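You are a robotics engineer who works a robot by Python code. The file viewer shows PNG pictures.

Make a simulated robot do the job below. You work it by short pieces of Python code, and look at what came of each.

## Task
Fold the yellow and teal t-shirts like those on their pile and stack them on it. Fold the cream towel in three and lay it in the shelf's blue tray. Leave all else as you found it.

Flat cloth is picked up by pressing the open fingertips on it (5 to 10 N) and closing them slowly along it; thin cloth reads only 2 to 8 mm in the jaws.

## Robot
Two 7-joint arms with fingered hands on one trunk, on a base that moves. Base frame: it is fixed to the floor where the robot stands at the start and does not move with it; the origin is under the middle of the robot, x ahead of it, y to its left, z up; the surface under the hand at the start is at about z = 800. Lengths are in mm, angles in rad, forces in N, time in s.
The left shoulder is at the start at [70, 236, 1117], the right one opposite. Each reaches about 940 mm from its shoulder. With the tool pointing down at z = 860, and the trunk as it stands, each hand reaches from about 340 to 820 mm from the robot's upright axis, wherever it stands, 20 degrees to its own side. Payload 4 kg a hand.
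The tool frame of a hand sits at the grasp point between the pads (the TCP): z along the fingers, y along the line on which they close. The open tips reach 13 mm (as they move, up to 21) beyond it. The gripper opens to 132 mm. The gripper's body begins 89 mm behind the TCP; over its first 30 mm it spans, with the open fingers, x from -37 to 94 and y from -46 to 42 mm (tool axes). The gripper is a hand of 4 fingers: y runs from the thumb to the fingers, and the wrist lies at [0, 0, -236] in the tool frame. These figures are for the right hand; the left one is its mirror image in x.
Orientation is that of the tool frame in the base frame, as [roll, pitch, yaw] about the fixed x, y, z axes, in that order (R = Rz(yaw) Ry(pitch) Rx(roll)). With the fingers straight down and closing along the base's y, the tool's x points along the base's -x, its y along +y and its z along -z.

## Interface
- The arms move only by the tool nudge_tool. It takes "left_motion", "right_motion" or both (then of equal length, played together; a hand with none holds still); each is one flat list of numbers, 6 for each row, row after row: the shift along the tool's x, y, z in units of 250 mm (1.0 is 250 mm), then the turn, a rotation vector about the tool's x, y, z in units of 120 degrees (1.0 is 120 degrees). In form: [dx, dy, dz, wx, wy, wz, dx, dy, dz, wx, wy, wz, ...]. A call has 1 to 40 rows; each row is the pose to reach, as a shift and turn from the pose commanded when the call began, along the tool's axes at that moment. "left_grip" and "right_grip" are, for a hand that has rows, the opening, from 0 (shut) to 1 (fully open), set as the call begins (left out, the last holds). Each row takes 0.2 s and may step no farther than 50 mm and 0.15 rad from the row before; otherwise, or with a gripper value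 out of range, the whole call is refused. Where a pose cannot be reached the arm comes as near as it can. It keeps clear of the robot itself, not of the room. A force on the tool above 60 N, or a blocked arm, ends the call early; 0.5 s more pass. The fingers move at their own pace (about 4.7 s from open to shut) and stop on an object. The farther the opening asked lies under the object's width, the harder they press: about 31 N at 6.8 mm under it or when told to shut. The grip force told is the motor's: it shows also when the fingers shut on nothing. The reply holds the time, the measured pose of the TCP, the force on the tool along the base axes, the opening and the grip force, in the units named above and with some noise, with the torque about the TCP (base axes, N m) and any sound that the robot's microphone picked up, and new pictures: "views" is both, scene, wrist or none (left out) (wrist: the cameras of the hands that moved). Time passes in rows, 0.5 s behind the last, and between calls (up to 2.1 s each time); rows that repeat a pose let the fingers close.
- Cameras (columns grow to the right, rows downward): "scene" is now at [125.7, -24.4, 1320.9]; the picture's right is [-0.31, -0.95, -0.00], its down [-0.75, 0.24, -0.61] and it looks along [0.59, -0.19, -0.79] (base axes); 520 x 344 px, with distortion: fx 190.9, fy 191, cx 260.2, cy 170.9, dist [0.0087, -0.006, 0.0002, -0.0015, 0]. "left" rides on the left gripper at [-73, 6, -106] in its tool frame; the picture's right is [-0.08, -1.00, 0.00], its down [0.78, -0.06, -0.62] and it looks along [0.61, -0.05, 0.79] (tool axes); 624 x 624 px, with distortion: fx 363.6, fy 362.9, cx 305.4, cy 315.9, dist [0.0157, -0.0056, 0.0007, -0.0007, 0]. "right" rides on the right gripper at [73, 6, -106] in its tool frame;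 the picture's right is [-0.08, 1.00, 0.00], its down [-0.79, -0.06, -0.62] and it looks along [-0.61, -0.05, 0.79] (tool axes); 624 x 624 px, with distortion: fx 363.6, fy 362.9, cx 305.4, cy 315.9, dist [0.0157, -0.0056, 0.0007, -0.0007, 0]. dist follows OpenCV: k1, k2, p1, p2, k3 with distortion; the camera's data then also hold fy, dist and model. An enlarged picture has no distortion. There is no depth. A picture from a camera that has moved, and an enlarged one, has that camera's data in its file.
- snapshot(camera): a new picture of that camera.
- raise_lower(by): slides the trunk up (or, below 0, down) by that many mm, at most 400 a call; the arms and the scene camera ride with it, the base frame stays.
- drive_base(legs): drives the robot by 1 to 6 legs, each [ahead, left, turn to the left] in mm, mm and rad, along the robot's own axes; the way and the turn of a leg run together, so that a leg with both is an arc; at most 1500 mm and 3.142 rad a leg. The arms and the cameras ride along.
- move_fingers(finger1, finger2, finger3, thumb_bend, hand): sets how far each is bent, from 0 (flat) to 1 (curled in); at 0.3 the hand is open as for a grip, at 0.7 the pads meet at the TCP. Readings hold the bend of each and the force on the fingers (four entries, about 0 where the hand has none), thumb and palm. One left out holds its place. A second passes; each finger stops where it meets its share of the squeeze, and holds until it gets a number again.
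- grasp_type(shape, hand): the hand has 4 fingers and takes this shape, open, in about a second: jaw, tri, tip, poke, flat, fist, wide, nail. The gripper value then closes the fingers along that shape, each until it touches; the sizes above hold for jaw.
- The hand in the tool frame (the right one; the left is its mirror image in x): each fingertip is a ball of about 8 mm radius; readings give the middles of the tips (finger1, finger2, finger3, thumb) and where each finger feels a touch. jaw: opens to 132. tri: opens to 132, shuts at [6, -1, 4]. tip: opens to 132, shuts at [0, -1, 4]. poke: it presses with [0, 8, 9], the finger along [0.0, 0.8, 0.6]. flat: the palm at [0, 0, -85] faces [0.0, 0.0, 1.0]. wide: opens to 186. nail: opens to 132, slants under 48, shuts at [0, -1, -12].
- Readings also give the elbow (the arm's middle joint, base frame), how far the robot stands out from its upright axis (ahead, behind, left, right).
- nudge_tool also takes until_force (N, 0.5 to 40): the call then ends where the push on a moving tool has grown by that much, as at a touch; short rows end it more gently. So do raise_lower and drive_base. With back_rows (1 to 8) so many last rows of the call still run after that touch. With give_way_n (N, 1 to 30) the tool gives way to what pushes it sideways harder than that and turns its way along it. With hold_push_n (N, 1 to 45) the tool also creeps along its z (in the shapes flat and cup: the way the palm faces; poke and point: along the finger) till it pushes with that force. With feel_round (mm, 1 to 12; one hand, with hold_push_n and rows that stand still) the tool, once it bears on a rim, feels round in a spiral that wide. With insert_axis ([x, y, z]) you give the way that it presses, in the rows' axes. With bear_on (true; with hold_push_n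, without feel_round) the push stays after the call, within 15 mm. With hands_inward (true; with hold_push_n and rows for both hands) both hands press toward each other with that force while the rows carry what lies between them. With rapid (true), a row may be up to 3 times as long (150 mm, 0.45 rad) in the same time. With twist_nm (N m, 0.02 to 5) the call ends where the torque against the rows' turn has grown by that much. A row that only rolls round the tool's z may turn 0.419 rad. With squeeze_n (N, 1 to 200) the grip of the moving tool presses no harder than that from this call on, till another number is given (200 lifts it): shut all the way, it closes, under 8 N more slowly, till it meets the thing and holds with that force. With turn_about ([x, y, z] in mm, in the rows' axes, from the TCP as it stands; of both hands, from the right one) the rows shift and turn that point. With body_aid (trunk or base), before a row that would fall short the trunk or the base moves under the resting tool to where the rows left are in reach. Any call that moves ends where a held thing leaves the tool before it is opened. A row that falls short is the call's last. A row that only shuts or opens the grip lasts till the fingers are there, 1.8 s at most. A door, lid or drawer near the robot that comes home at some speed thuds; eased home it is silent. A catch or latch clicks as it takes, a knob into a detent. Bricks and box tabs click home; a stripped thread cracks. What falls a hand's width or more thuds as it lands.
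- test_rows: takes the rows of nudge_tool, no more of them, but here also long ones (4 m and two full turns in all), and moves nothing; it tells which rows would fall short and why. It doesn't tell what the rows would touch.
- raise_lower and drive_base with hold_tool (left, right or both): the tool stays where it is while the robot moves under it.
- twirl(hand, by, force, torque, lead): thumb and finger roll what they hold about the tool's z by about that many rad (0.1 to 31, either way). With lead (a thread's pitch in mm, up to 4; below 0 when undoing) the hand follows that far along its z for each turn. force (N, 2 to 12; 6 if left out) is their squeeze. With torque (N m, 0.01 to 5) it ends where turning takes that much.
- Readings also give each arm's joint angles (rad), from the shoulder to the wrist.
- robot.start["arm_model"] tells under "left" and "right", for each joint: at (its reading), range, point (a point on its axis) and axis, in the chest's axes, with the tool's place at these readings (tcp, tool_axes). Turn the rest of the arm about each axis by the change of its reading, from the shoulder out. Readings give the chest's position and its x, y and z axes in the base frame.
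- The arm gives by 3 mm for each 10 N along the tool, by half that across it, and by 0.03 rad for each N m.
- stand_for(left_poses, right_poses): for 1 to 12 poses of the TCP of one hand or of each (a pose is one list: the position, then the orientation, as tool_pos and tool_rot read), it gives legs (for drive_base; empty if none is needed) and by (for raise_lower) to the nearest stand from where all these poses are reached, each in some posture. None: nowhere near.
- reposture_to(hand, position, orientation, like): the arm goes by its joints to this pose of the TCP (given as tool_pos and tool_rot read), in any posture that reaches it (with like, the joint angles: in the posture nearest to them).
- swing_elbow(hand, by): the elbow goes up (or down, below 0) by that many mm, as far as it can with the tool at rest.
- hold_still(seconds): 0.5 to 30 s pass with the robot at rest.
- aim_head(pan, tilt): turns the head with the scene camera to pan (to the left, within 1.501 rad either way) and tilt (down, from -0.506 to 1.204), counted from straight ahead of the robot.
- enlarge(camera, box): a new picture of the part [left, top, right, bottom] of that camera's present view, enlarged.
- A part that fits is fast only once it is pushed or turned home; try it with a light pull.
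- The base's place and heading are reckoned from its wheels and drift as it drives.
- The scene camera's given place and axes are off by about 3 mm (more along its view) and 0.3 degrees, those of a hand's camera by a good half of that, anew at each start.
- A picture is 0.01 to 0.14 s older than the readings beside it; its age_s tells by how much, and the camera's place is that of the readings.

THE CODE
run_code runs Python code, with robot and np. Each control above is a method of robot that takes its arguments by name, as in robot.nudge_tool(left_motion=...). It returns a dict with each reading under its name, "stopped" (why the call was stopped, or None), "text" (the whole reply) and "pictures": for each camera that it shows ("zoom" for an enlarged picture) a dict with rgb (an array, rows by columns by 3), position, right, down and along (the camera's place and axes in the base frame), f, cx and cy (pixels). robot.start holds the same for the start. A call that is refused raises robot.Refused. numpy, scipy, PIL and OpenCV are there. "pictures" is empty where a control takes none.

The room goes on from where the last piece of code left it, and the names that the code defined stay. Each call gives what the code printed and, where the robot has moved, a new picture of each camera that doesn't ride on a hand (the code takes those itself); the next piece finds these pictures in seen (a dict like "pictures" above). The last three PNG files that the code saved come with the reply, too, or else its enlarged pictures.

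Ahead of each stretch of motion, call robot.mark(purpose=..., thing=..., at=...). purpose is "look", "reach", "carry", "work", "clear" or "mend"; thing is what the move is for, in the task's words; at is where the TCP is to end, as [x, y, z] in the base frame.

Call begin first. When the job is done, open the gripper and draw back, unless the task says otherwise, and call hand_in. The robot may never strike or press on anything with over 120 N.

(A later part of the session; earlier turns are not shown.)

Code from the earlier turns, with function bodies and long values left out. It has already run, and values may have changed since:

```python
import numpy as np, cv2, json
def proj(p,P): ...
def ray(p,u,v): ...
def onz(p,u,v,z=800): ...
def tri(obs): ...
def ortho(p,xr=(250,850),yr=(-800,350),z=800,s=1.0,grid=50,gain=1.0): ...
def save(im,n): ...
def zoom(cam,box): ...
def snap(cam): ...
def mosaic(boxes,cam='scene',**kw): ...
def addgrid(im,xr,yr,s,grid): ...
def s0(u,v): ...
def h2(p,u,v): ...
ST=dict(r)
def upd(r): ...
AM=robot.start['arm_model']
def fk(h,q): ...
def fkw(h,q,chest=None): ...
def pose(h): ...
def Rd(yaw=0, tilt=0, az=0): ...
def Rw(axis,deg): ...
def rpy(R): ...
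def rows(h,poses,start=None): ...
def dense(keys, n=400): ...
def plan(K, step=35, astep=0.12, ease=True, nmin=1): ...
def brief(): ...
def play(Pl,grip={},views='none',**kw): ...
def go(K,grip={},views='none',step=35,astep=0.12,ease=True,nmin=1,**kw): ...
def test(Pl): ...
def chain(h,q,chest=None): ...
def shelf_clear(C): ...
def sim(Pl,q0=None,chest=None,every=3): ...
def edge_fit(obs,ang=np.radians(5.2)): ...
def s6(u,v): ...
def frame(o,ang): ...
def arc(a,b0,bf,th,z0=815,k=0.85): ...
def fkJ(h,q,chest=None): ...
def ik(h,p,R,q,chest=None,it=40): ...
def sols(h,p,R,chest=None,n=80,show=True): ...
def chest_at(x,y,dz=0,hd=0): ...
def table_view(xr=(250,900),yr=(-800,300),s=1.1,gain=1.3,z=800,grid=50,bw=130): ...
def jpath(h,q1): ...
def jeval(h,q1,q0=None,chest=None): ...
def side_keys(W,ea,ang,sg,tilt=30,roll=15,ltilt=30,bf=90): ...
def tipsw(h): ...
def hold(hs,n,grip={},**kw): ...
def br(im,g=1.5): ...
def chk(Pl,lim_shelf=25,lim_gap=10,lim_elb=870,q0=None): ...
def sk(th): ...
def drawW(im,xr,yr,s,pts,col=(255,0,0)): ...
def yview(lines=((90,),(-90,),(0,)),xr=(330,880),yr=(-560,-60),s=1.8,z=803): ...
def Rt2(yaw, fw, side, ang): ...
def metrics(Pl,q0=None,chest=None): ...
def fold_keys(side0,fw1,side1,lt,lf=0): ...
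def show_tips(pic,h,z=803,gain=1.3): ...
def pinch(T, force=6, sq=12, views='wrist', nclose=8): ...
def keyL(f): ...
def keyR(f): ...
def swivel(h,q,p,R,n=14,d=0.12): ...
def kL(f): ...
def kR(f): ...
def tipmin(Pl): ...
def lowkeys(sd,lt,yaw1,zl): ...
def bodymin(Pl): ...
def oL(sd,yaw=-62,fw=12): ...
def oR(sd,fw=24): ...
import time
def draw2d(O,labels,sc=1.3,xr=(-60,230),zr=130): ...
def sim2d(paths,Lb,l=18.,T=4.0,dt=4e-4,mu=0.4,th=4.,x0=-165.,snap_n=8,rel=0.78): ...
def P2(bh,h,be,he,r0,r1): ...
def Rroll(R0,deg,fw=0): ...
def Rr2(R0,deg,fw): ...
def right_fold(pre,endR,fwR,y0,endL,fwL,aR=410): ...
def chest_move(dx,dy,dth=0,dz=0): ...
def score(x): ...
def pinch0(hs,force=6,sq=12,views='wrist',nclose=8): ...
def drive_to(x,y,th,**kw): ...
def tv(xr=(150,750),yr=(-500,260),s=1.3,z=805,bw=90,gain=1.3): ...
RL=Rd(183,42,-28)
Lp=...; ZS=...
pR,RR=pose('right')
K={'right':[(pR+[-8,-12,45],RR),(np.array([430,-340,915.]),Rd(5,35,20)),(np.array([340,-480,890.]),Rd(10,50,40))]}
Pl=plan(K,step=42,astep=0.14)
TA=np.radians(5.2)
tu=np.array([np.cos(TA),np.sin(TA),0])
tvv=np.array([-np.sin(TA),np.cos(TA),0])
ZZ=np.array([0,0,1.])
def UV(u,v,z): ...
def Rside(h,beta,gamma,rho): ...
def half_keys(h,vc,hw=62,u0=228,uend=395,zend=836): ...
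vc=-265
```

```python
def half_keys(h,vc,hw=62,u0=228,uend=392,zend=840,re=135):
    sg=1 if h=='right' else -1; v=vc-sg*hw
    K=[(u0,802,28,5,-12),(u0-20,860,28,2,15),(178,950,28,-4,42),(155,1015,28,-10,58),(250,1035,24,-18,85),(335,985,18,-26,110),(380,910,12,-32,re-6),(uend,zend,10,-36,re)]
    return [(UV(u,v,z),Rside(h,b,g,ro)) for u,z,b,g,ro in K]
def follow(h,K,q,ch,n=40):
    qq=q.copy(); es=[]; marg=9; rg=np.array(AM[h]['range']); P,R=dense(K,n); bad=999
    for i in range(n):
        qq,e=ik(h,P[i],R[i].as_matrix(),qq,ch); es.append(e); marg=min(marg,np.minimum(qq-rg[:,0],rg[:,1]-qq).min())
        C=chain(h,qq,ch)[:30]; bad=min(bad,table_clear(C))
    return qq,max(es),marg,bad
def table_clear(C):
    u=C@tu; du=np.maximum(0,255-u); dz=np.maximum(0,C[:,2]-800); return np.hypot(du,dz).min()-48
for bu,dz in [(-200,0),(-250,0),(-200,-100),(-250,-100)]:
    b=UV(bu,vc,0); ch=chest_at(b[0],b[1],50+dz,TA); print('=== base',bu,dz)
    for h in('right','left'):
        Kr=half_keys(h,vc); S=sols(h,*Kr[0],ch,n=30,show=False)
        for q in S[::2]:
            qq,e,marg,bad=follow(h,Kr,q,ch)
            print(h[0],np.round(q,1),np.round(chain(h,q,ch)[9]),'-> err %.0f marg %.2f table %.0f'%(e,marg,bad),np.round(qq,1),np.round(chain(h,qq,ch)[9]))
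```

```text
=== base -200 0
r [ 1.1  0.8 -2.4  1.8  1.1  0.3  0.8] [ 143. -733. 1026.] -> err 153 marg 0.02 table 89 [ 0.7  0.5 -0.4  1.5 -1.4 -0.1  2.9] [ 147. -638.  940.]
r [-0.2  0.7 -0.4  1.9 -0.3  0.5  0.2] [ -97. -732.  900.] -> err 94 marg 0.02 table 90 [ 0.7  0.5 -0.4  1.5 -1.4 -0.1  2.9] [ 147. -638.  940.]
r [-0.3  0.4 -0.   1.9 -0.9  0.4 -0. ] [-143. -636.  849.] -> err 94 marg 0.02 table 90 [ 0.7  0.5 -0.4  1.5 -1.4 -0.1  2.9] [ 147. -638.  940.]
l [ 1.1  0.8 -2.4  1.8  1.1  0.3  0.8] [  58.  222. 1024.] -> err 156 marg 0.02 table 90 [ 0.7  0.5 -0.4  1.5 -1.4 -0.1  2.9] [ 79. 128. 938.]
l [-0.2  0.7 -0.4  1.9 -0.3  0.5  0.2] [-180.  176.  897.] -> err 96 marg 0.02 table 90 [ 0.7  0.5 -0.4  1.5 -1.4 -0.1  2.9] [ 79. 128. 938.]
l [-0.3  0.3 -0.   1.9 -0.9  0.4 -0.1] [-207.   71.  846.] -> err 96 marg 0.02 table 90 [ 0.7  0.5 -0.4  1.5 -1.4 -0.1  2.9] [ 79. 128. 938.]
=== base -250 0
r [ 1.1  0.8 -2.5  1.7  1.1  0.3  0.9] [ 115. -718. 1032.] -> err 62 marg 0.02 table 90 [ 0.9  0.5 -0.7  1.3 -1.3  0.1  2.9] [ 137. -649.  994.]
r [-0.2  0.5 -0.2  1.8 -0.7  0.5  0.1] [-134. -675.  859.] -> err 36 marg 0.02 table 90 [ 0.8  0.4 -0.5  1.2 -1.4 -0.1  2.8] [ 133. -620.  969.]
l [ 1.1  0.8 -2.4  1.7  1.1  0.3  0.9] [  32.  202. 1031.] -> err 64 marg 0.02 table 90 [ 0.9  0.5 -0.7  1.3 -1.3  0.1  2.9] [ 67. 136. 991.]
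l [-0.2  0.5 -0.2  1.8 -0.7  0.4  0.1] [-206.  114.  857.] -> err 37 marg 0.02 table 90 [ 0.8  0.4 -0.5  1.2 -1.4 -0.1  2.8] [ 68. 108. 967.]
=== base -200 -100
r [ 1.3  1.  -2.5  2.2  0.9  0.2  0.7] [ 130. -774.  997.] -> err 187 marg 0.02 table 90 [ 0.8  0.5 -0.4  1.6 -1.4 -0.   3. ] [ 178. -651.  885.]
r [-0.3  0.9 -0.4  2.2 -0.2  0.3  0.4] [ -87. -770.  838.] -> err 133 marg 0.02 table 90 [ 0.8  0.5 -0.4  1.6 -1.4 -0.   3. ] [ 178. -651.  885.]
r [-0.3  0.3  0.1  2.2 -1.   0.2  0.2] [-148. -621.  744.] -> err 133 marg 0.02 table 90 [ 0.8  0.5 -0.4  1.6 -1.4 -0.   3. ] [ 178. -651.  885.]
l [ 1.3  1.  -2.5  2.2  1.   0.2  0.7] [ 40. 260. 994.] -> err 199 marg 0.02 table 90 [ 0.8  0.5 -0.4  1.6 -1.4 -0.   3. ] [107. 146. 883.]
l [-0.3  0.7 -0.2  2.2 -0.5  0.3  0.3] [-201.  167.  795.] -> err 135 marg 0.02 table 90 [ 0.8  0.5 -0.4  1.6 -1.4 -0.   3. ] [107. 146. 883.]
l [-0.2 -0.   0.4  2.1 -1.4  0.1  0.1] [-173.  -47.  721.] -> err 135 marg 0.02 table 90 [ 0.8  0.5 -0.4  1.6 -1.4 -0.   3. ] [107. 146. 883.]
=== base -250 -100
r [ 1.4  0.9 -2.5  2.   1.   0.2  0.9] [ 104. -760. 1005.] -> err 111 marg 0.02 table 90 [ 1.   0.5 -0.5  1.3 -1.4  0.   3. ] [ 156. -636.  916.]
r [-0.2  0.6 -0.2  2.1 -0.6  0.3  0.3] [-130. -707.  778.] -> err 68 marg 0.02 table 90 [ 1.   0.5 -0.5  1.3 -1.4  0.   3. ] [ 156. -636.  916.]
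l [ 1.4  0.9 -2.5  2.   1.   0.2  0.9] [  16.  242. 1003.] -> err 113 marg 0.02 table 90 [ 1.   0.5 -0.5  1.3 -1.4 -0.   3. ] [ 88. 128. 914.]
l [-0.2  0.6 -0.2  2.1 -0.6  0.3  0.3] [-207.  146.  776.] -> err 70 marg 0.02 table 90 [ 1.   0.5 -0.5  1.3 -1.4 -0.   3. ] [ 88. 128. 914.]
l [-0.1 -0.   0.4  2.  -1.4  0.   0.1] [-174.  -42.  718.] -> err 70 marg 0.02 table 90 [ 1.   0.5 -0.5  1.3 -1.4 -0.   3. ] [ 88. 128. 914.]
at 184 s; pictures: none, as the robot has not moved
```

```python
def half_keys(h,vc,P,hw=62,u0=228,uend=392,zend=840):
    sg=1 if h=='right' else -1; v=vc-sg*hw; b0,b1,g1,re,ub=P['b0'],P['b1'],P['g1'],P['re'],P['ub']
    K=[(u0,802,0,0),(u0-15,860,.1,.17),(ub+20,950,.25,.35),(ub,1015,.4,.47),(260,1035,.55,.66),(335,985,.75,.83),(380,910,.92,.96),(uend,zend,1,1)]
    return [(UV(u,v,z),Rside(h,b0+(b1-b0)*f,P['g0']+(g1-P['g0'])*f,-12+(re+12)*k)) for u,z,f,k in K]
rng=np.random.default_rng(2); res=[]; t0=time.time()
while time.time()-t0<40:
    P=dict(bu=rng.uniform(-360,-220),dz=rng.uniform(-60,80),b0=rng.uniform(22,45),b1=rng.uniform(10,45),g0=rng.uniform(-12,8),g1=rng.uniform(-45,-28),re=rng.uniform(128,145),ub=rng.uniform(160,200),q3=rng.choice([-1.6,-0.5,-0.1]))
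    b=UV(P['bu'],vc,0); ch=chest_at(b[0],b[1],50+P['dz'],TA); Kr=half_keys('right',vc,P)
    q,e=ik('right',*Kr[0],{-1.6:[0.8,1.0,-1.6,1.8,0.5,0.4,0.8],-0.5:[0,0.8,-0.5,1.8,-0.2,0.5,0.3],-0.1:[-0.1,0.4,-0.1,1.8,-0.9,0.4,0]}[P['q3']],ch,80)
    if e>1: continue
    qq,e,marg,bad=follow('right',Kr,q,ch,30); res.append((P,e,marg,np.round(q,1),np.round(qq,1)))
res.sort(key=lambda x:-x[1]+100*min(x[2],0.15)+0.3*x[0]['re']-0.15*(x[0]['b0']+x[0]['b1']),reverse=True); print(len(res))
for x in res[:10]: print({k:round(float(v),1) for k,v in x[0].items()},round(x[1]),round(x[2],2),x[3],x[4])
```

```text
611
{'bu': -344.0, 'dz': 4.7, 'b0': 33.3, 'b1': 12.0, 'g0': 7.8, 'g1': -29.0, 're': 144.9, 'ub': 174.0, 'q3': -0.5} 0 0.19 [ 0.2  0.6 -0.6  1.5 -0.3  0.6  0.3] [ 1.2  0.2 -1.   0.3 -1.2  0.5  2.7]
{'bu': -325.0, 'dz': 63.1, 'b0': 23.2, 'b1': 13.8, 'g0': -6.5, 'g1': -33.0, 're': 138.9, 'ub': 164.7, 'q3': -0.5} 0 0.23 [ 0.3  0.7 -0.7  1.5 -0.5  0.5  0.3] [ 1.1  0.3 -0.8  0.5 -1.2  0.2  2.6]
{'bu': -340.9, 'dz': 67.2, 'b0': 29.8, 'b1': 15.2, 'g0': -10.0, 'g1': -32.9, 're': 143.4, 'ub': 192.4, 'q3': -0.5} 0 0.23 [ 0.2  0.7 -0.7  1.5 -0.4  0.3  0.3] [ 1.2  0.2 -0.9  0.3 -1.2  0.4  2.6]
{'bu': -337.3, 'dz': 48.5, 'b0': 32.8, 'b1': 14.7, 'g0': -2.7, 'g1': -33.5, 're': 141.8, 'ub': 198.2, 'q3': -0.5} 0 0.21 [ 0.2  0.6 -0.7  1.6 -0.3  0.4  0.3] [ 1.1  0.3 -0.8  0.5 -1.2  0.2  2.6]
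{'bu': -323.5, 'dz': 68.0, 'b0': 30.3, 'b1': 14.7, 'g0': -2.3, 'g1': -34.4, 're': 140.3, 'ub': 186.6, 'q3': -0.5} 0 0.24 [ 0.2  0.6 -0.7  1.5 -0.3  0.5  0.3] [ 1.   0.3 -0.7  0.6 -1.2  0.2  2.6]
{'bu': -345.2, 'dz': 8.6, 'b0': 33.8, 'b1': 13.9, 'g0': -9.0, 'g1': -28.3, 're': 142.1, 'ub': 174.4, 'q3': -0.5} 0 0.19 [ 0.2  0.7 -0.6  1.7 -0.4  0.2  0.4] [ 1.2  0.3 -0.8  0.4 -1.2  0.3  2.6]
{'bu': -345.9, 'dz': 44.4, 'b0': 27.2, 'b1': 14.6, 'g0': 2.6, 'g1': -37.9, 're': 135.5, 'ub': 195.7, 'q3': -0.5} 0 0.19 [ 0.3  0.6 -0.7  1.4 -0.4  0.6  0.3] [ 1.2  0.2 -0.9  0.3 -1.2  0.2  2.5]
{'bu': -359.7, 'dz': 17.6, 'b0': 33.5, 'b1': 16.2, 'g0': -4.4, 'g1': -28.8, 're': 138.0, 'ub': 184.0, 'q3': -0.5} 0 0.23 [ 0.2  0.7 -0.6  1.6 -0.3  0.3  0.3] [ 1.2  0.2 -1.   0.3 -1.2  0.5  2.6]
{'bu': -337.8, 'dz': -24.0, 'b0': 25.7, 'b1': 16.3, 'g0': -5.9, 'g1': -31.0, 're': 135.8, 'ub': 171.1, 'q3': -0.5} 0 0.14 [ 0.3  0.8 -0.6  1.7 -0.5  0.3  0.4] [ 1.1  0.4 -0.7  0.8 -1.2  0.2  2.8]
{'bu': -346.8, 'dz': 67.0, 'b0': 32.2, 'b1': 16.6, 'g0': -7.4, 'g1': -40.5, 're': 136.6, 'ub': 197.7, 'q3': -0.5} 0 0.2 [ 0.2  0.6 -0.7  1.5 -0.4  0.4  0.3] [ 1.2  0.2 -0.8  0.4 -1.2  0.1  2.5]
at 184 s; pictures: none, as the robot has not moved
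```

```python
HP=dict(b0=30,b1=16,g0=-3,g1=-33,re=140,ub=175)
pR,RR=pose('right')
K={'right':[(pR+[-4,-14,42],RR),(np.array([495,-330,900.]),Rd(6,34,25)),(np.array([490,-440,885.]),Rd(6,48,40))]}
Pl=plan(K,step=42,astep=0.14); print(tipmin(Pl),bodymin(Pl)); sim(Pl,every=3)
if chk(Pl,lim_gap=25,lim_elb=800):
    r=play(Pl,grip={'right':0.4}); brief(); save(tv(),'c.png')
    ZS=zoom('scene',[235,115,290,152]); save(cv2.resize(br(ZS['rgb'],1.6),None,fx=2,fy=2,interpolation=cv2.INTER_CUBIC),'b.png'); Lp=snap('left'); save(br(Lp['rgb'],1.4),'a.png')
```

```text
{'right': 821} {'right': 872}
0 gap 112 | r err 0 shelf 193 elb [ 152. -390.  905.] q [ 0.6 -0.2 -0.4  1.5 -0.2 -1.8 -0.9]
3 gap 225 | r err 0 shelf 211 elb [ 113. -390.  876.] q [ 0.5 -0.2 -0.1  1.8 -0.3 -1.8 -1.2]
6 gap 353 | r err 0 shelf 247 elb [  97. -345.  885.] q [ 0.5 -0.4  0.4  2.   0.3 -1.8 -2.2]
8 gap 355 | r err 0 shelf 262 elb [ 114. -348.  893.] q [ 0.5 -0.4  0.5  2.   0.6 -1.9 -2.6]
n 9 {'gap': 112, 'shelf': 193, 'elb': 872, 'err': 0} OK 
left [579. -35. 838.] F [0.0, -0.5, 0.2] w 12.9 gf 0.2 q [ 1.49  0.68 -1.73  1.41 -0.61 -0.12  0.62] elb [156.0, 207.9, 1136.9]
right [ 490. -439.  884.] F [0.2, 0.8, 0.2] w 52.6 gf 0.1 q [ 0.48 -0.23  0.35  1.94  0.96 -1.91 -2.75] elb [112.0, -395.1, 876.9]
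at 188 s; pictures: scene, c.png, b.png, a.png
```

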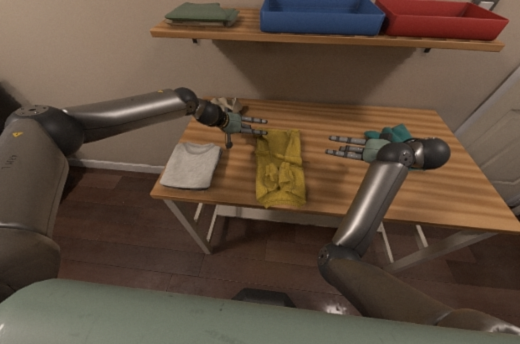

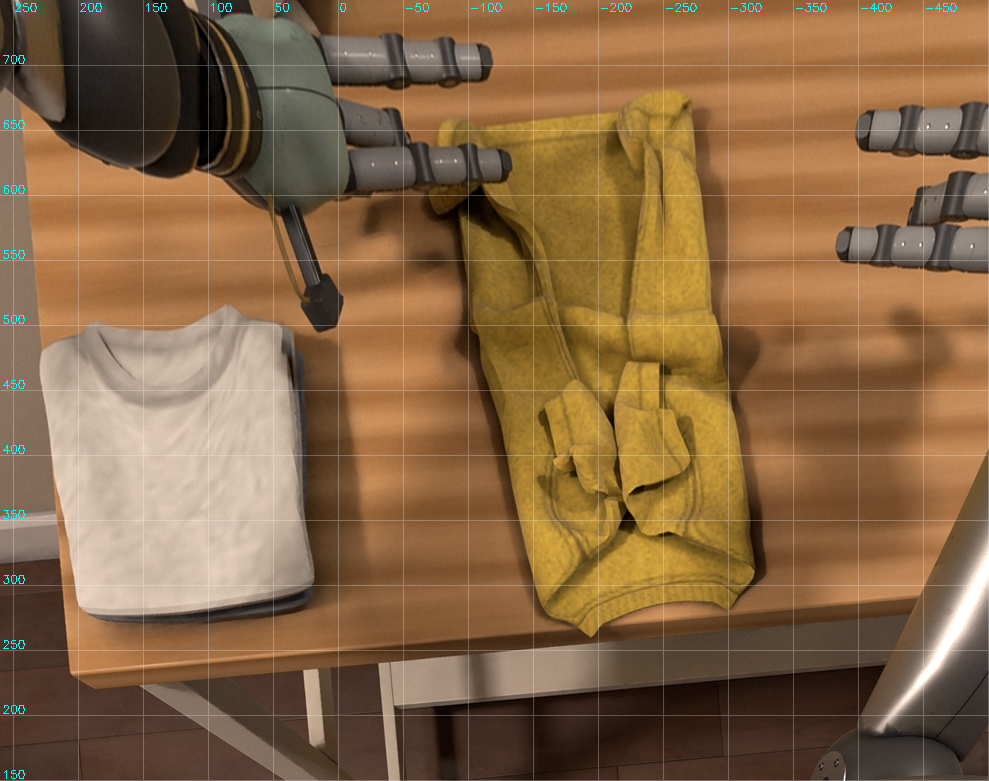

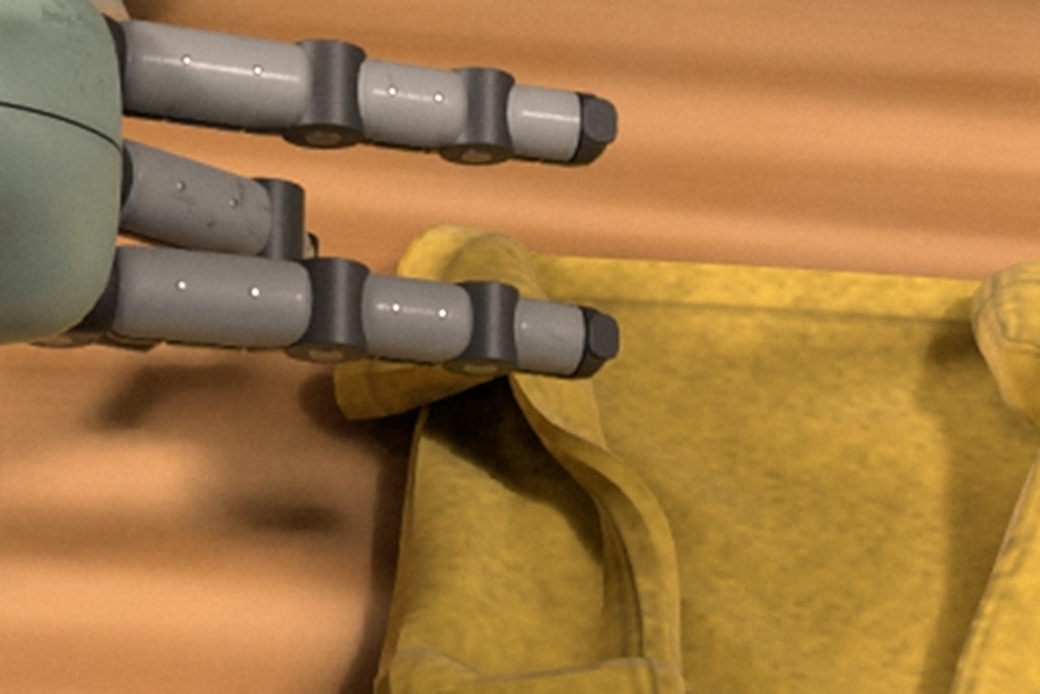

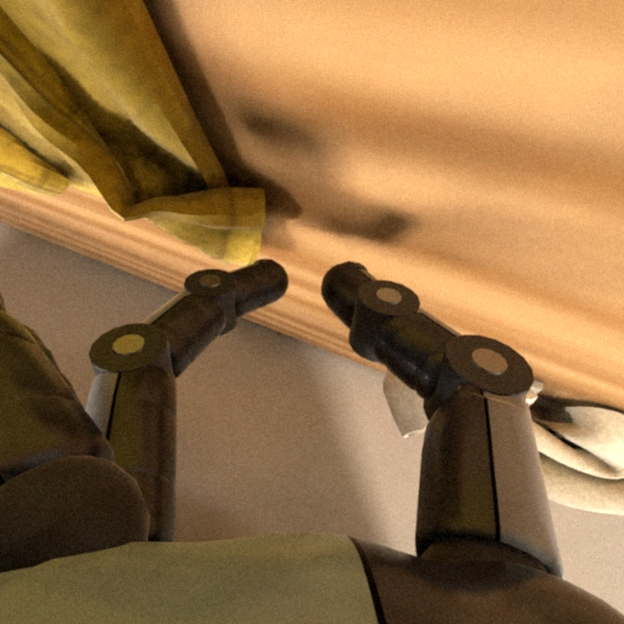

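```python
robot.mark(purpose='mend',thing='yellow t-shirt, turn the left hem corner in',at=[600,-84,825])
def Rside2(yaw,side,fw): # roll about tool-heading axis then lean forward
    R=Rd(yaw); ax=np.array([np.cos(np.radians(yaw-180)),np.sin(np.radians(yaw-180)),0]); n=np.cross(ZZ,ax)
    return Rw(n,-fw)@Rw(ax,side)@R
RL=Rside2(192,-44,12)
K={'left':[(np.array([592,-48,830.]),RL),(np.array([598,-66,825.]),RL),(np.array([601,-84,825.]),RL)]}
Pl=plan(K,step=10,astep=0.12); print(tipmin(Pl),bodymin(Pl)); print(np.round(RL@np.array([-84,6,-106])+[592,-48,830]))
if chk(Pl):
    r=play(Pl,grip={'left':0.17},views='wrist'); brief(); print(np.round(tipsw('left'))); save(br(r['pictures']['left']['rgb'],1.4),'a.png')
```

```text
{'left': 804} {'left': 815}
[481.  -1. 891.]
n 11 {'gap': 372, 'shelf': 114, 'elb': 1117, 'err': 0} OK 
left [601. -83. 825.] F [0.0, -0.5, 0.6] w 23.8 gf 0.1 q [ 1.44  0.35 -1.72  0.7  -0.76  0.64  0.6 ] elb [211.0, 111.2, 1118.1]
right [ 490. -439.  884.] F [0.1, 0.9, 0.1] w 52.6 gf 0.1 q [ 0.48 -0.23  0.35  1.94  0.96 -1.91 -2.75] elb [112.1, -394.1, 877.1]
[[ 576. -155.  899.]
 [ 603.  -99.  834.]
 [ 620. -145.  907.]
 [ 602.  -70.  809.]]
at 192 s; pictures: scene, a.png
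```

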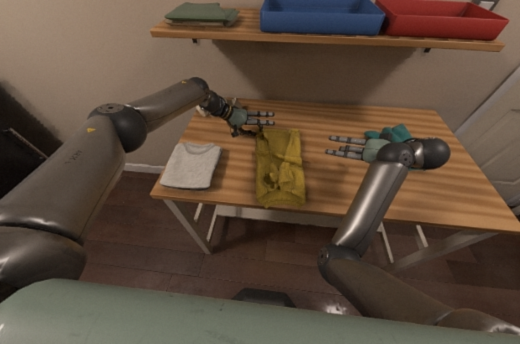

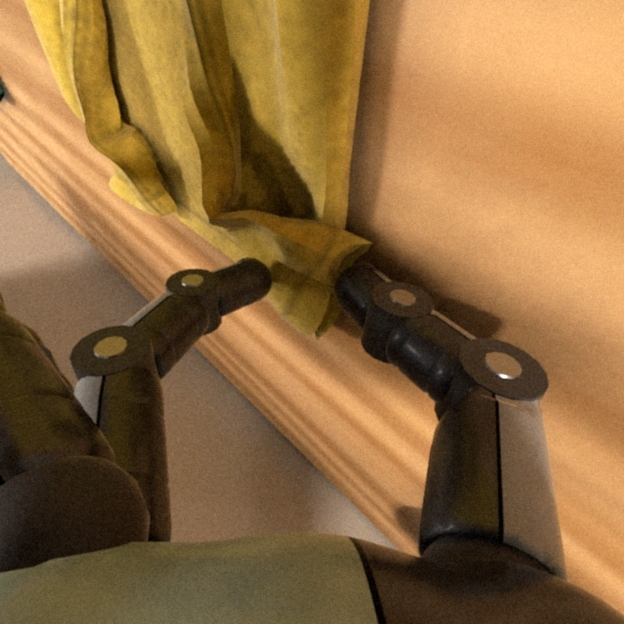

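```python
import time
print(brief())
```

```text
left [601. -83. 825.] F [0.0, -0.5, 0.6] w 23.8 gf 0.1 q [ 1.44  0.35 -1.72  0.7  -0.76  0.64  0.6 ] elb [211.0, 111.2, 1118.1]
right [ 490. -439.  884.] F [0.1, 0.9, 0.1] w 52.6 gf 0.1 q [ 0.48 -0.23  0.35  1.94  0.96 -1.91 -2.75] elb [112.1, -394.1, 877.1]
None
at 192 s; pictures: none, as the robot has not moved
```

```python
pl=snap('left'); save(show_tips(pl,'left',809),'a.png')
save(table_view((200,800),(-520,60),1.6,z=803,bw=100),'b.png')
ps=snap('scene'); save(cv2.resize(br(ps['rgb'],1.2),None,fx=2,fy=2,interpolation=cv2.INTER_CUBIC),'c.png')
print(tipsw('left'))
```

```text
[[ 576.18558638 -155.13694801  899.07173793]
 [ 602.83319508  -99.46169188  834.34530743]
 [ 620.40662729 -145.28610317  906.71179007]
 [ 601.68537782  -69.93659343  809.43324054]]
at 192 s; pictures: a.png, b.png, c.png
```

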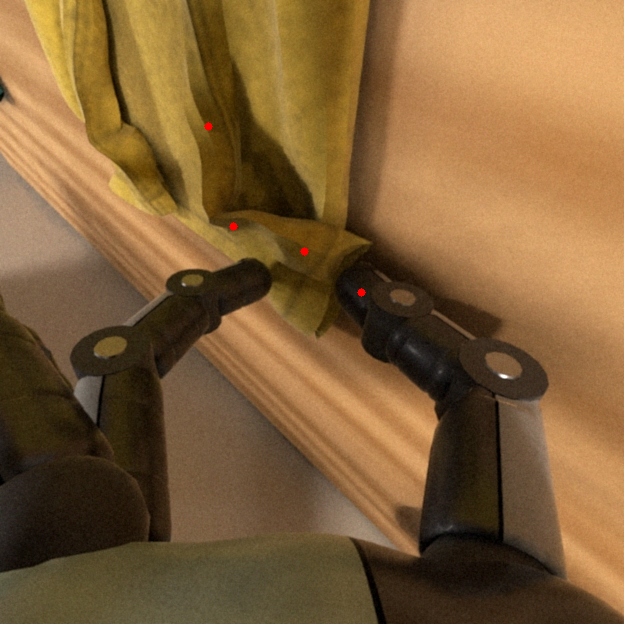

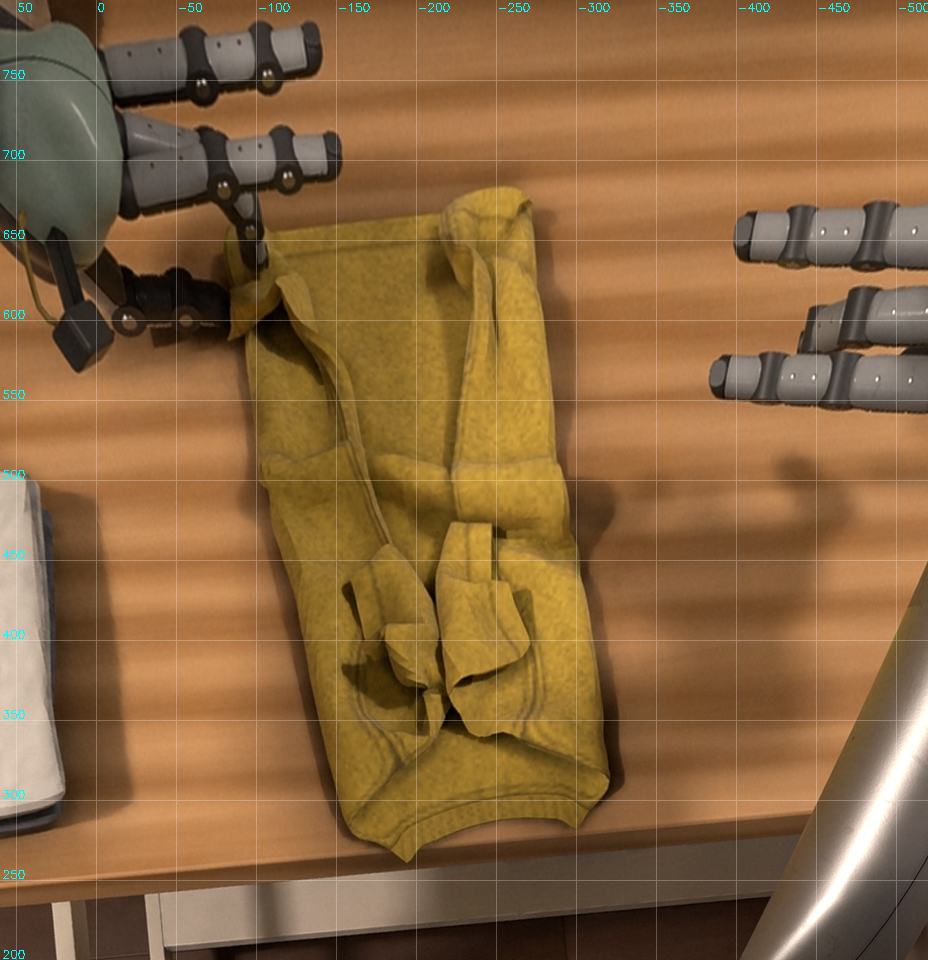

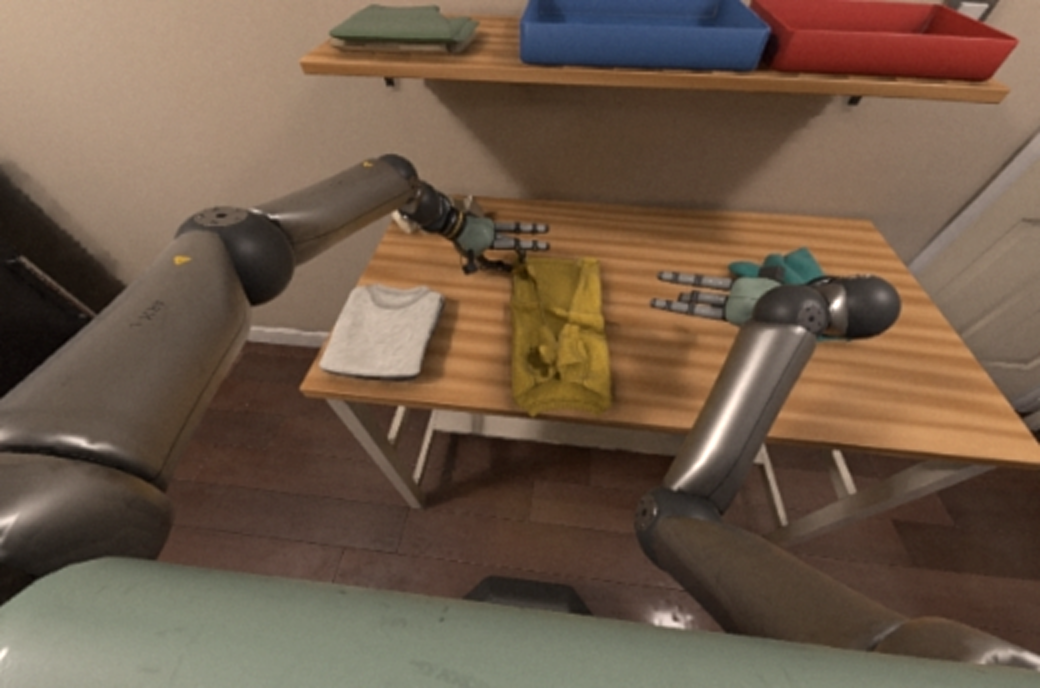

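```python
z=zoom('left',[200,170,420,390]); save(br(z['rgb'],1.8),'a.png')
z2=zoom('scene',[232,112,292,152]); save(br(z2['rgb'],1.5),'b.png')
print(ST['left_fingertips'], z['rgb'].shape)
```

```text
[[-22.7, 103.0, -12.1], [0.6, 18.4, 5.2], [23.2, 101.3, -11.0], [0.3, -20.2, 3.3]] (624, 624, 3)
at 192 s; pictures: a.png, b.png
```

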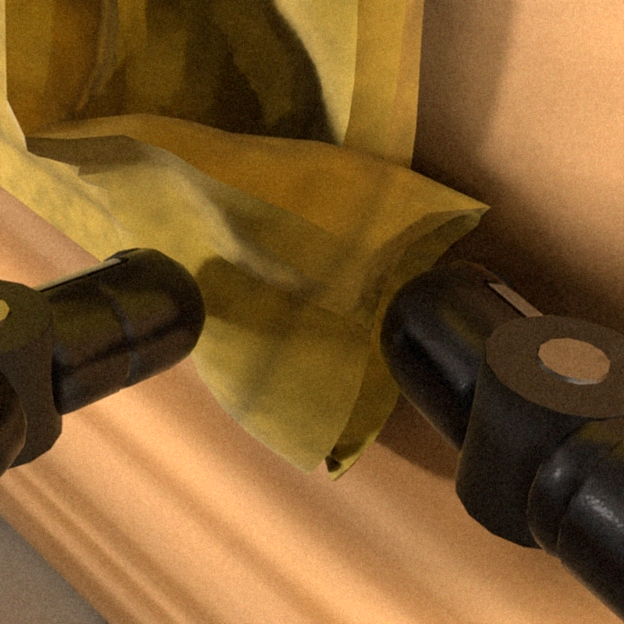

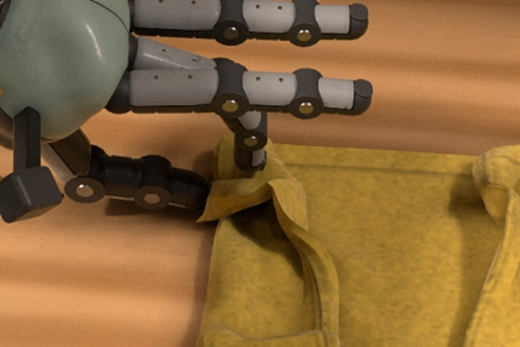

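```python
robot.mark(purpose='mend',thing='yellow t-shirt: flipped hem corner',at=[650,-150,830])
r=hold(['left'],6,grip={'left':0},squeeze_n=10,views='wrist'); brief()
print(ST['left_fingertips'])
z=zoom('left',[200,170,420,390]); save(br(z['rgb'],1.8),'a.png')
z2=zoom('scene',[232,112,292,152]); save(br(z2['rgb'],1.5),'b.png')
```

```text
left [601. -83. 825.] F [0.1, -0.4, 0.3] w 0.0 gf 10.4 q [ 1.44  0.35 -1.72  0.7  -0.76  0.64  0.6 ] elb [211.0, 111.2, 1118.1]
right [ 490. -439.  884.] F [0.2, 0.9, 0.2] w 52.6 gf 0.1 q [ 0.48 -0.23  0.35  1.94  0.96 -1.91 -2.75] elb [112.1, -394.1, 877.1]
[[-23.5, 81.9, 1.6], [-0.3, 8.9, 7.0], [23.1, 83.6, 1.9], [0.8, -4.1, 4.7]]
at 195 s; pictures: scene, a.png, b.png
```

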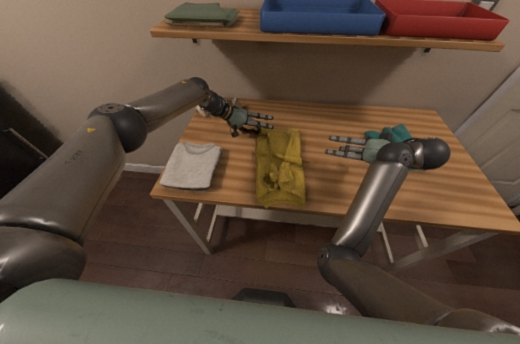

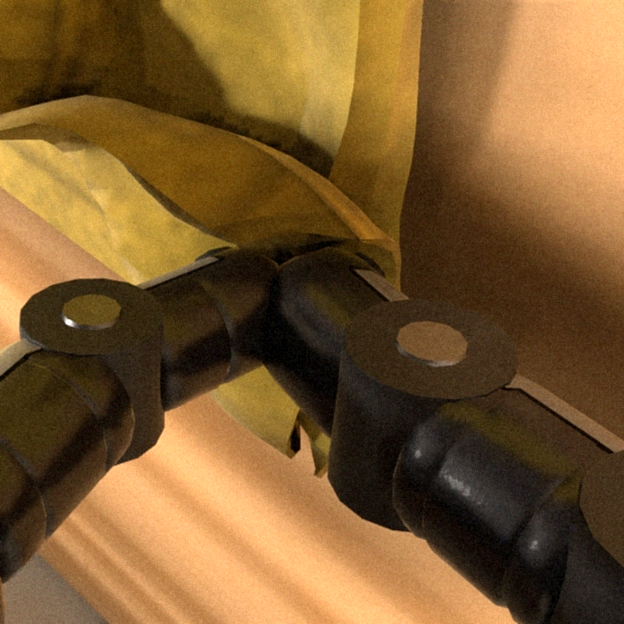

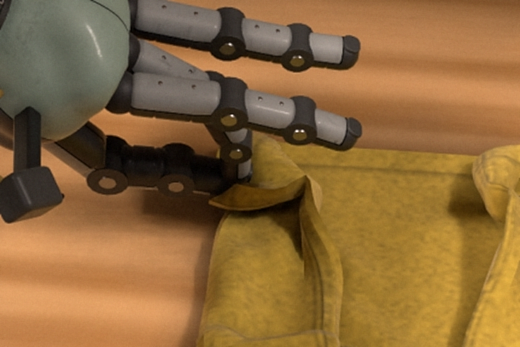

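```python
K={'left':[(np.array([606,-92,845.]),Rside2(192,-38,13)),(np.array([615,-108,856.]),Rside2(192,-28,15))]}
Pl=plan(K,step=14)
print(tipmin(Pl),bodymin(Pl))
if chk(Pl):
    r=play(Pl,views='wrist'); brief()
    z=zoom('left',[160,130,460,430]); save(br(z['rgb'],1.8),'a.png')
    z2=zoom('scene',[232,108,304,156]); save(br(z2['rgb'],1.5),'b.png')
```

```text
{'left': 816} {'left': 821}
n 6 {'gap': 347, 'shelf': 75, 'elb': 1121, 'err': 0} OK 
left [ 615. -108.  856.] F [0.0, -0.5, 0.2] w 0.0 gf 3.0 q [ 1.58  0.24 -1.78  0.76 -0.9   0.38  0.72] elb [225.7, 74.9, 1161.9]
right [ 490. -439.  884.] F [0.2, 0.8, 0.3] w 52.6 gf 0.1 q [ 0.48 -0.23  0.35  1.94  0.96 -1.91 -2.76] elb [112.1, -394.1, 877.1]
at 197 s; pictures: scene, a.png, b.png
```

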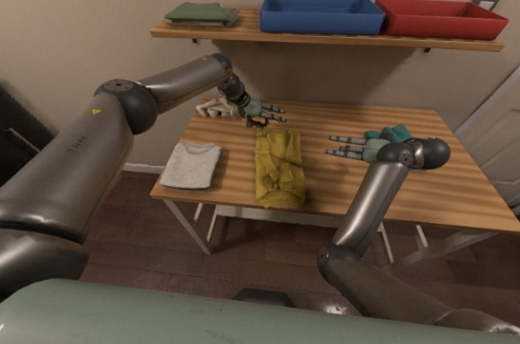

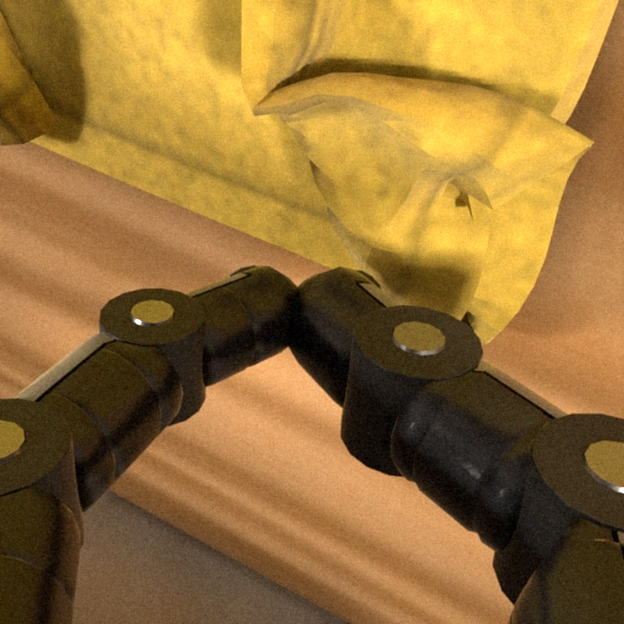

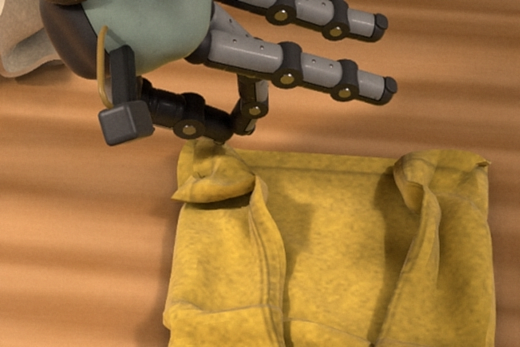

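```python
pc=np.array([357,-228.5,824.])
robot.mark(purpose='reach',thing='yellow t-shirt: shoulders',at=pc.tolist())
K={'left':[(np.array([560,-135,900.]),Rside2(192,-15,12)),(np.array([410,-212,895.]),Rside2(191.5,-2,3)),(np.array([360,-227,855.]),Rd(191.5)),(pc,Rd(191.5))]}
Pl=plan(K,step=21)
print(tipmin(Pl),bodymin(Pl))
if chk(Pl):
    r=play(Pl,grip={'left':0.87},views='wrist'); brief(); print(tipsw('left'))
    save(show_tips(r['pictures']['left'],'left',806),'a.png')
    save(table_view((200,720),(-420,-20),1.8,z=803,bw=100),'b.png')
```

```text
{'left': 809} {'left': 869}
n 19 {'gap': 153, 'shelf': 64, 'elb': 1169, 'err': 0} OK 
left [ 356. -228.  824.] F [-0.1, -0.4, 0.2] w 115.8 gf 0.0 q [ 1.8   0.06 -1.97  1.54 -1.19  0.24  1.58] elb [230.0, 11.9, 1233.1]
right [ 490. -440.  883.] F [0.1, 0.8, 0.2] w 52.6 gf 0.1 q [ 0.48 -0.23  0.35  1.93  0.96 -1.91 -2.76] elb [112.1, -394.1, 877.1]
[[ 354.68716475 -334.20762439  836.63530333]
 [ 369.12863334 -293.51982395  817.89425533]
 [ 398.53682838 -321.48198951  832.9413601 ]
 [ 342.83581946 -162.63799837  820.10687196]]
at 201 s; pictures: scene, a.png, b.png
```

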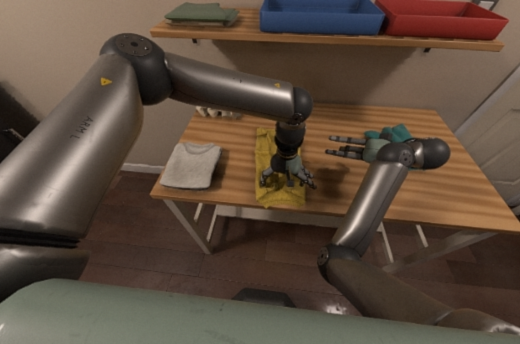

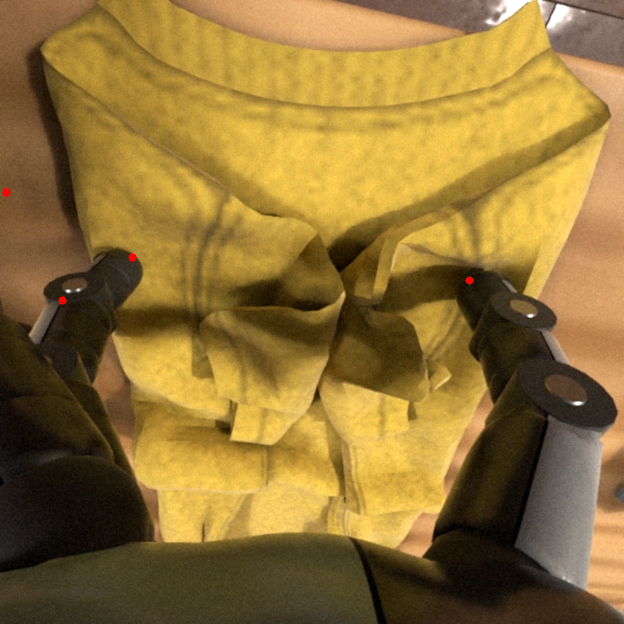

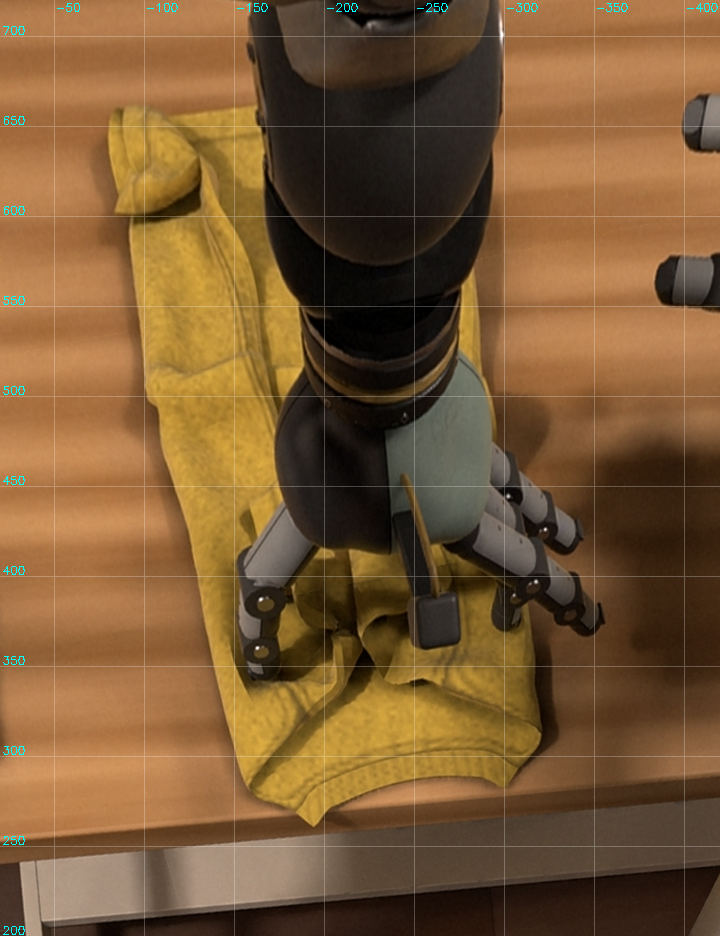

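```python
pe=UV(269,-250,815)
robot.mark(purpose='work',thing='yellow t-shirt: pull straight, collar over the table edge',at=pe.tolist())
for i in range(3):
    r=hold(['left'],5 if i==0 else 3,hold_push_n=6)
    if ST['left_wrist_force'][2]>3.6: break
brief()
p0,R0=pose('left'); pe[2]=p0[2]
Pl=plan({'left':[(pe,Rd(186.5))]},step=9)
if chk(Pl):
    r=play(Pl,views='wrist',hold_push_n=6); brief(); print(tipsw('left'))
    save(br(r['pictures']['left']['rgb'],1.1),'a.png')
    save(table_view((150,720),(-420,-20),1.7,z=803,bw=100),'b.png')
```

```text
left [ 356. -229.  815.] F [0.3, -1.0, 4.4] w 115.4 gf 0.1 q [ 1.78  0.05 -1.98  1.53 -1.18  0.22  1.57] elb [231.0, 10.9, 1225.9]
right [ 490. -440.  884.] F [0.1, 0.7, 0.3] w 52.6 gf 0.0 q [ 0.48 -0.23  0.35  1.93  0.96 -1.91 -2.76] elb [112.1, -394.1, 877.1]
n 10 {'gap': 133, 'shelf': 257, 'elb': 1225, 'err': 0} OK 
left [ 292. -224.  814.] F [1.8, -0.6, 5.5] w 114.7 gf 0.0 q [ 1.78  0.12 -1.94  1.79 -1.2   0.13  1.67] elb [228.1, 34.8, 1228.0]
right [ 490. -440.  883.] F [0.1, 0.7, 0.1] w 52.6 gf 0.1 q [ 0.48 -0.23  0.35  1.93  0.96 -1.91 -2.76] elb [112.1, -394.1, 877.1]
[[ 281.55362191 -329.05034575  826.97321208]
 [ 298.3167355  -288.65292646  809.06744381]
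 [ 326.29000445 -319.95265615  823.19589545]
 [ 284.03579861 -156.82713407  811.64140994]]
at 205 s; pictures: scene, a.png, b.png
```

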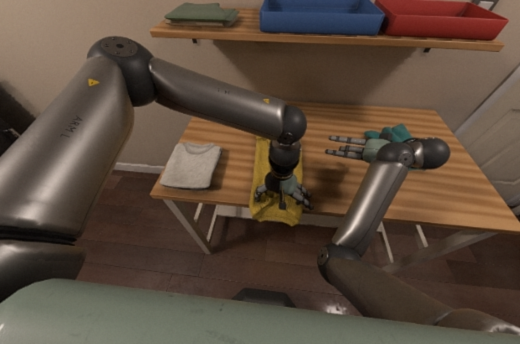

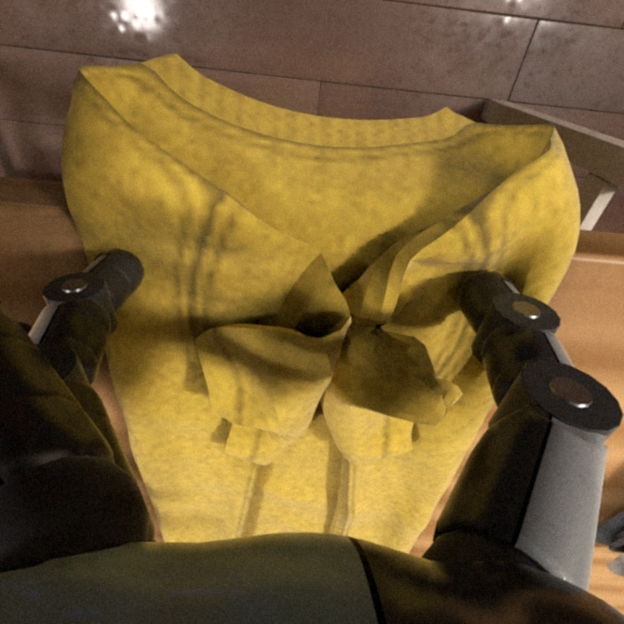

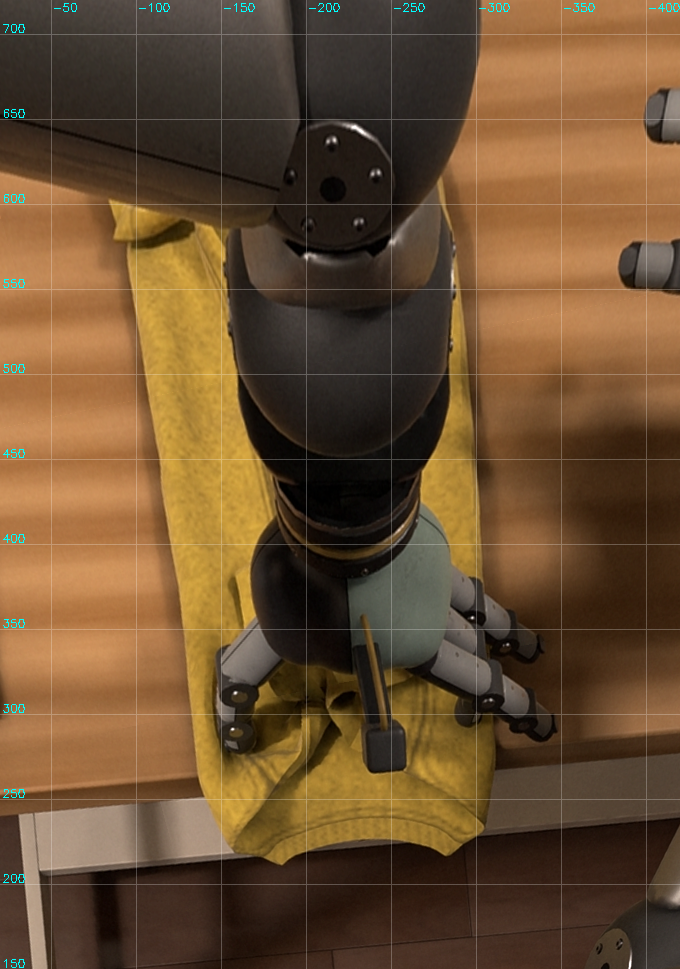

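```python
pl=snap('left'); z2=zoom('scene',[240,180,315,230]); save(br(z2['rgb'],1.4),'a.png'); print(z2['rgb'].shape)
save(br(pl['rgb'],1.2),'b.png')
```

```text
(347, 520, 3)
at 205 s; pictures: a.png, b.png
```

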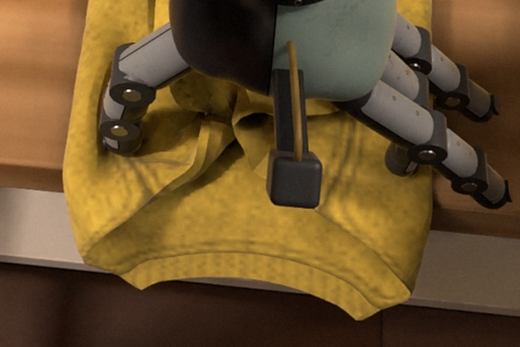

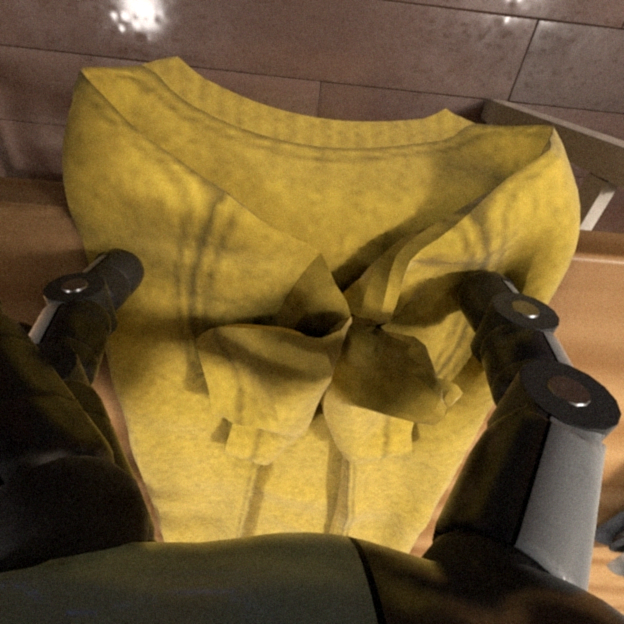

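```python
def uvz(p): p=np.asarray(p,float); return np.round([p@tu,p@tvv,p[2]],1)
for nm,a,b in [('Lsh',(553,127),(83,262)),('Rsh',(82,68),(411,298)),('Lcol',(447,109),(141,290)),('Rcol',(178,56),(359,320))]:
    t=tri([(pl,*a),(z2,*b)]); print(nm,t, uvz(t[0] if isinstance(t,tuple) else t))
for a in [(30,183),(600,233)]: print('edge wrist',uvz(onz(pl,*a,798)))
for a in [(20,163),(510,208)]: print('edge scene',uvz(onz(z2,*a,798)))
for a in [(75,215),(578,235)]: print('side wrist',uvz(onz(pl,*a,804)))
for a in [(64,170),(432,200)]: print('side scene',uvz(onz(z2,*a,804)))
print(HP)
```

```text
Lsh (array([ 226.41043769, -154.31959265,  788.86643621]), [1.3991545193036323, 1.3991545193036599]) [ 211.5 -174.2  788.9]
Rsh (array([ 243.20558181, -308.00041249,  776.8009261 ]), [0.7833149297253919, 0.7833149297255713]) [ 214.3 -328.8  776.8]
Lcol (array([ 230.36332813, -180.72069453,  760.58462676]), [1.798086641273291, 1.7980866412732266]) [ 213.  -200.9  760.6]
Rcol (array([ 236.69986781, -285.29898514,  753.73561046]), [2.6878044975500703, 2.6878044975501134]) [ 209.9 -305.6  753.7]
edge wrist [ 245.8 -343.4  798. ]
edge wrist [ 243.  -143.7  798. ]
edge scene [ 253.4 -138.3  798. ]
edge scene [ 255.8 -373.   798. ]
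side wrist [ 252.8 -328.2  804. ]
side wrist [ 242.3 -156.3  804. ]
side scene [ 248.9 -160.8  804. ]
side scene [ 252.6 -335.3  804. ]
{'b0': 30, 'b1': 16, 'g0': -3, 'g1': -33, 're': 140, 'ub': 175}
at 205 s; pictures: none, as the robot has not moved
```

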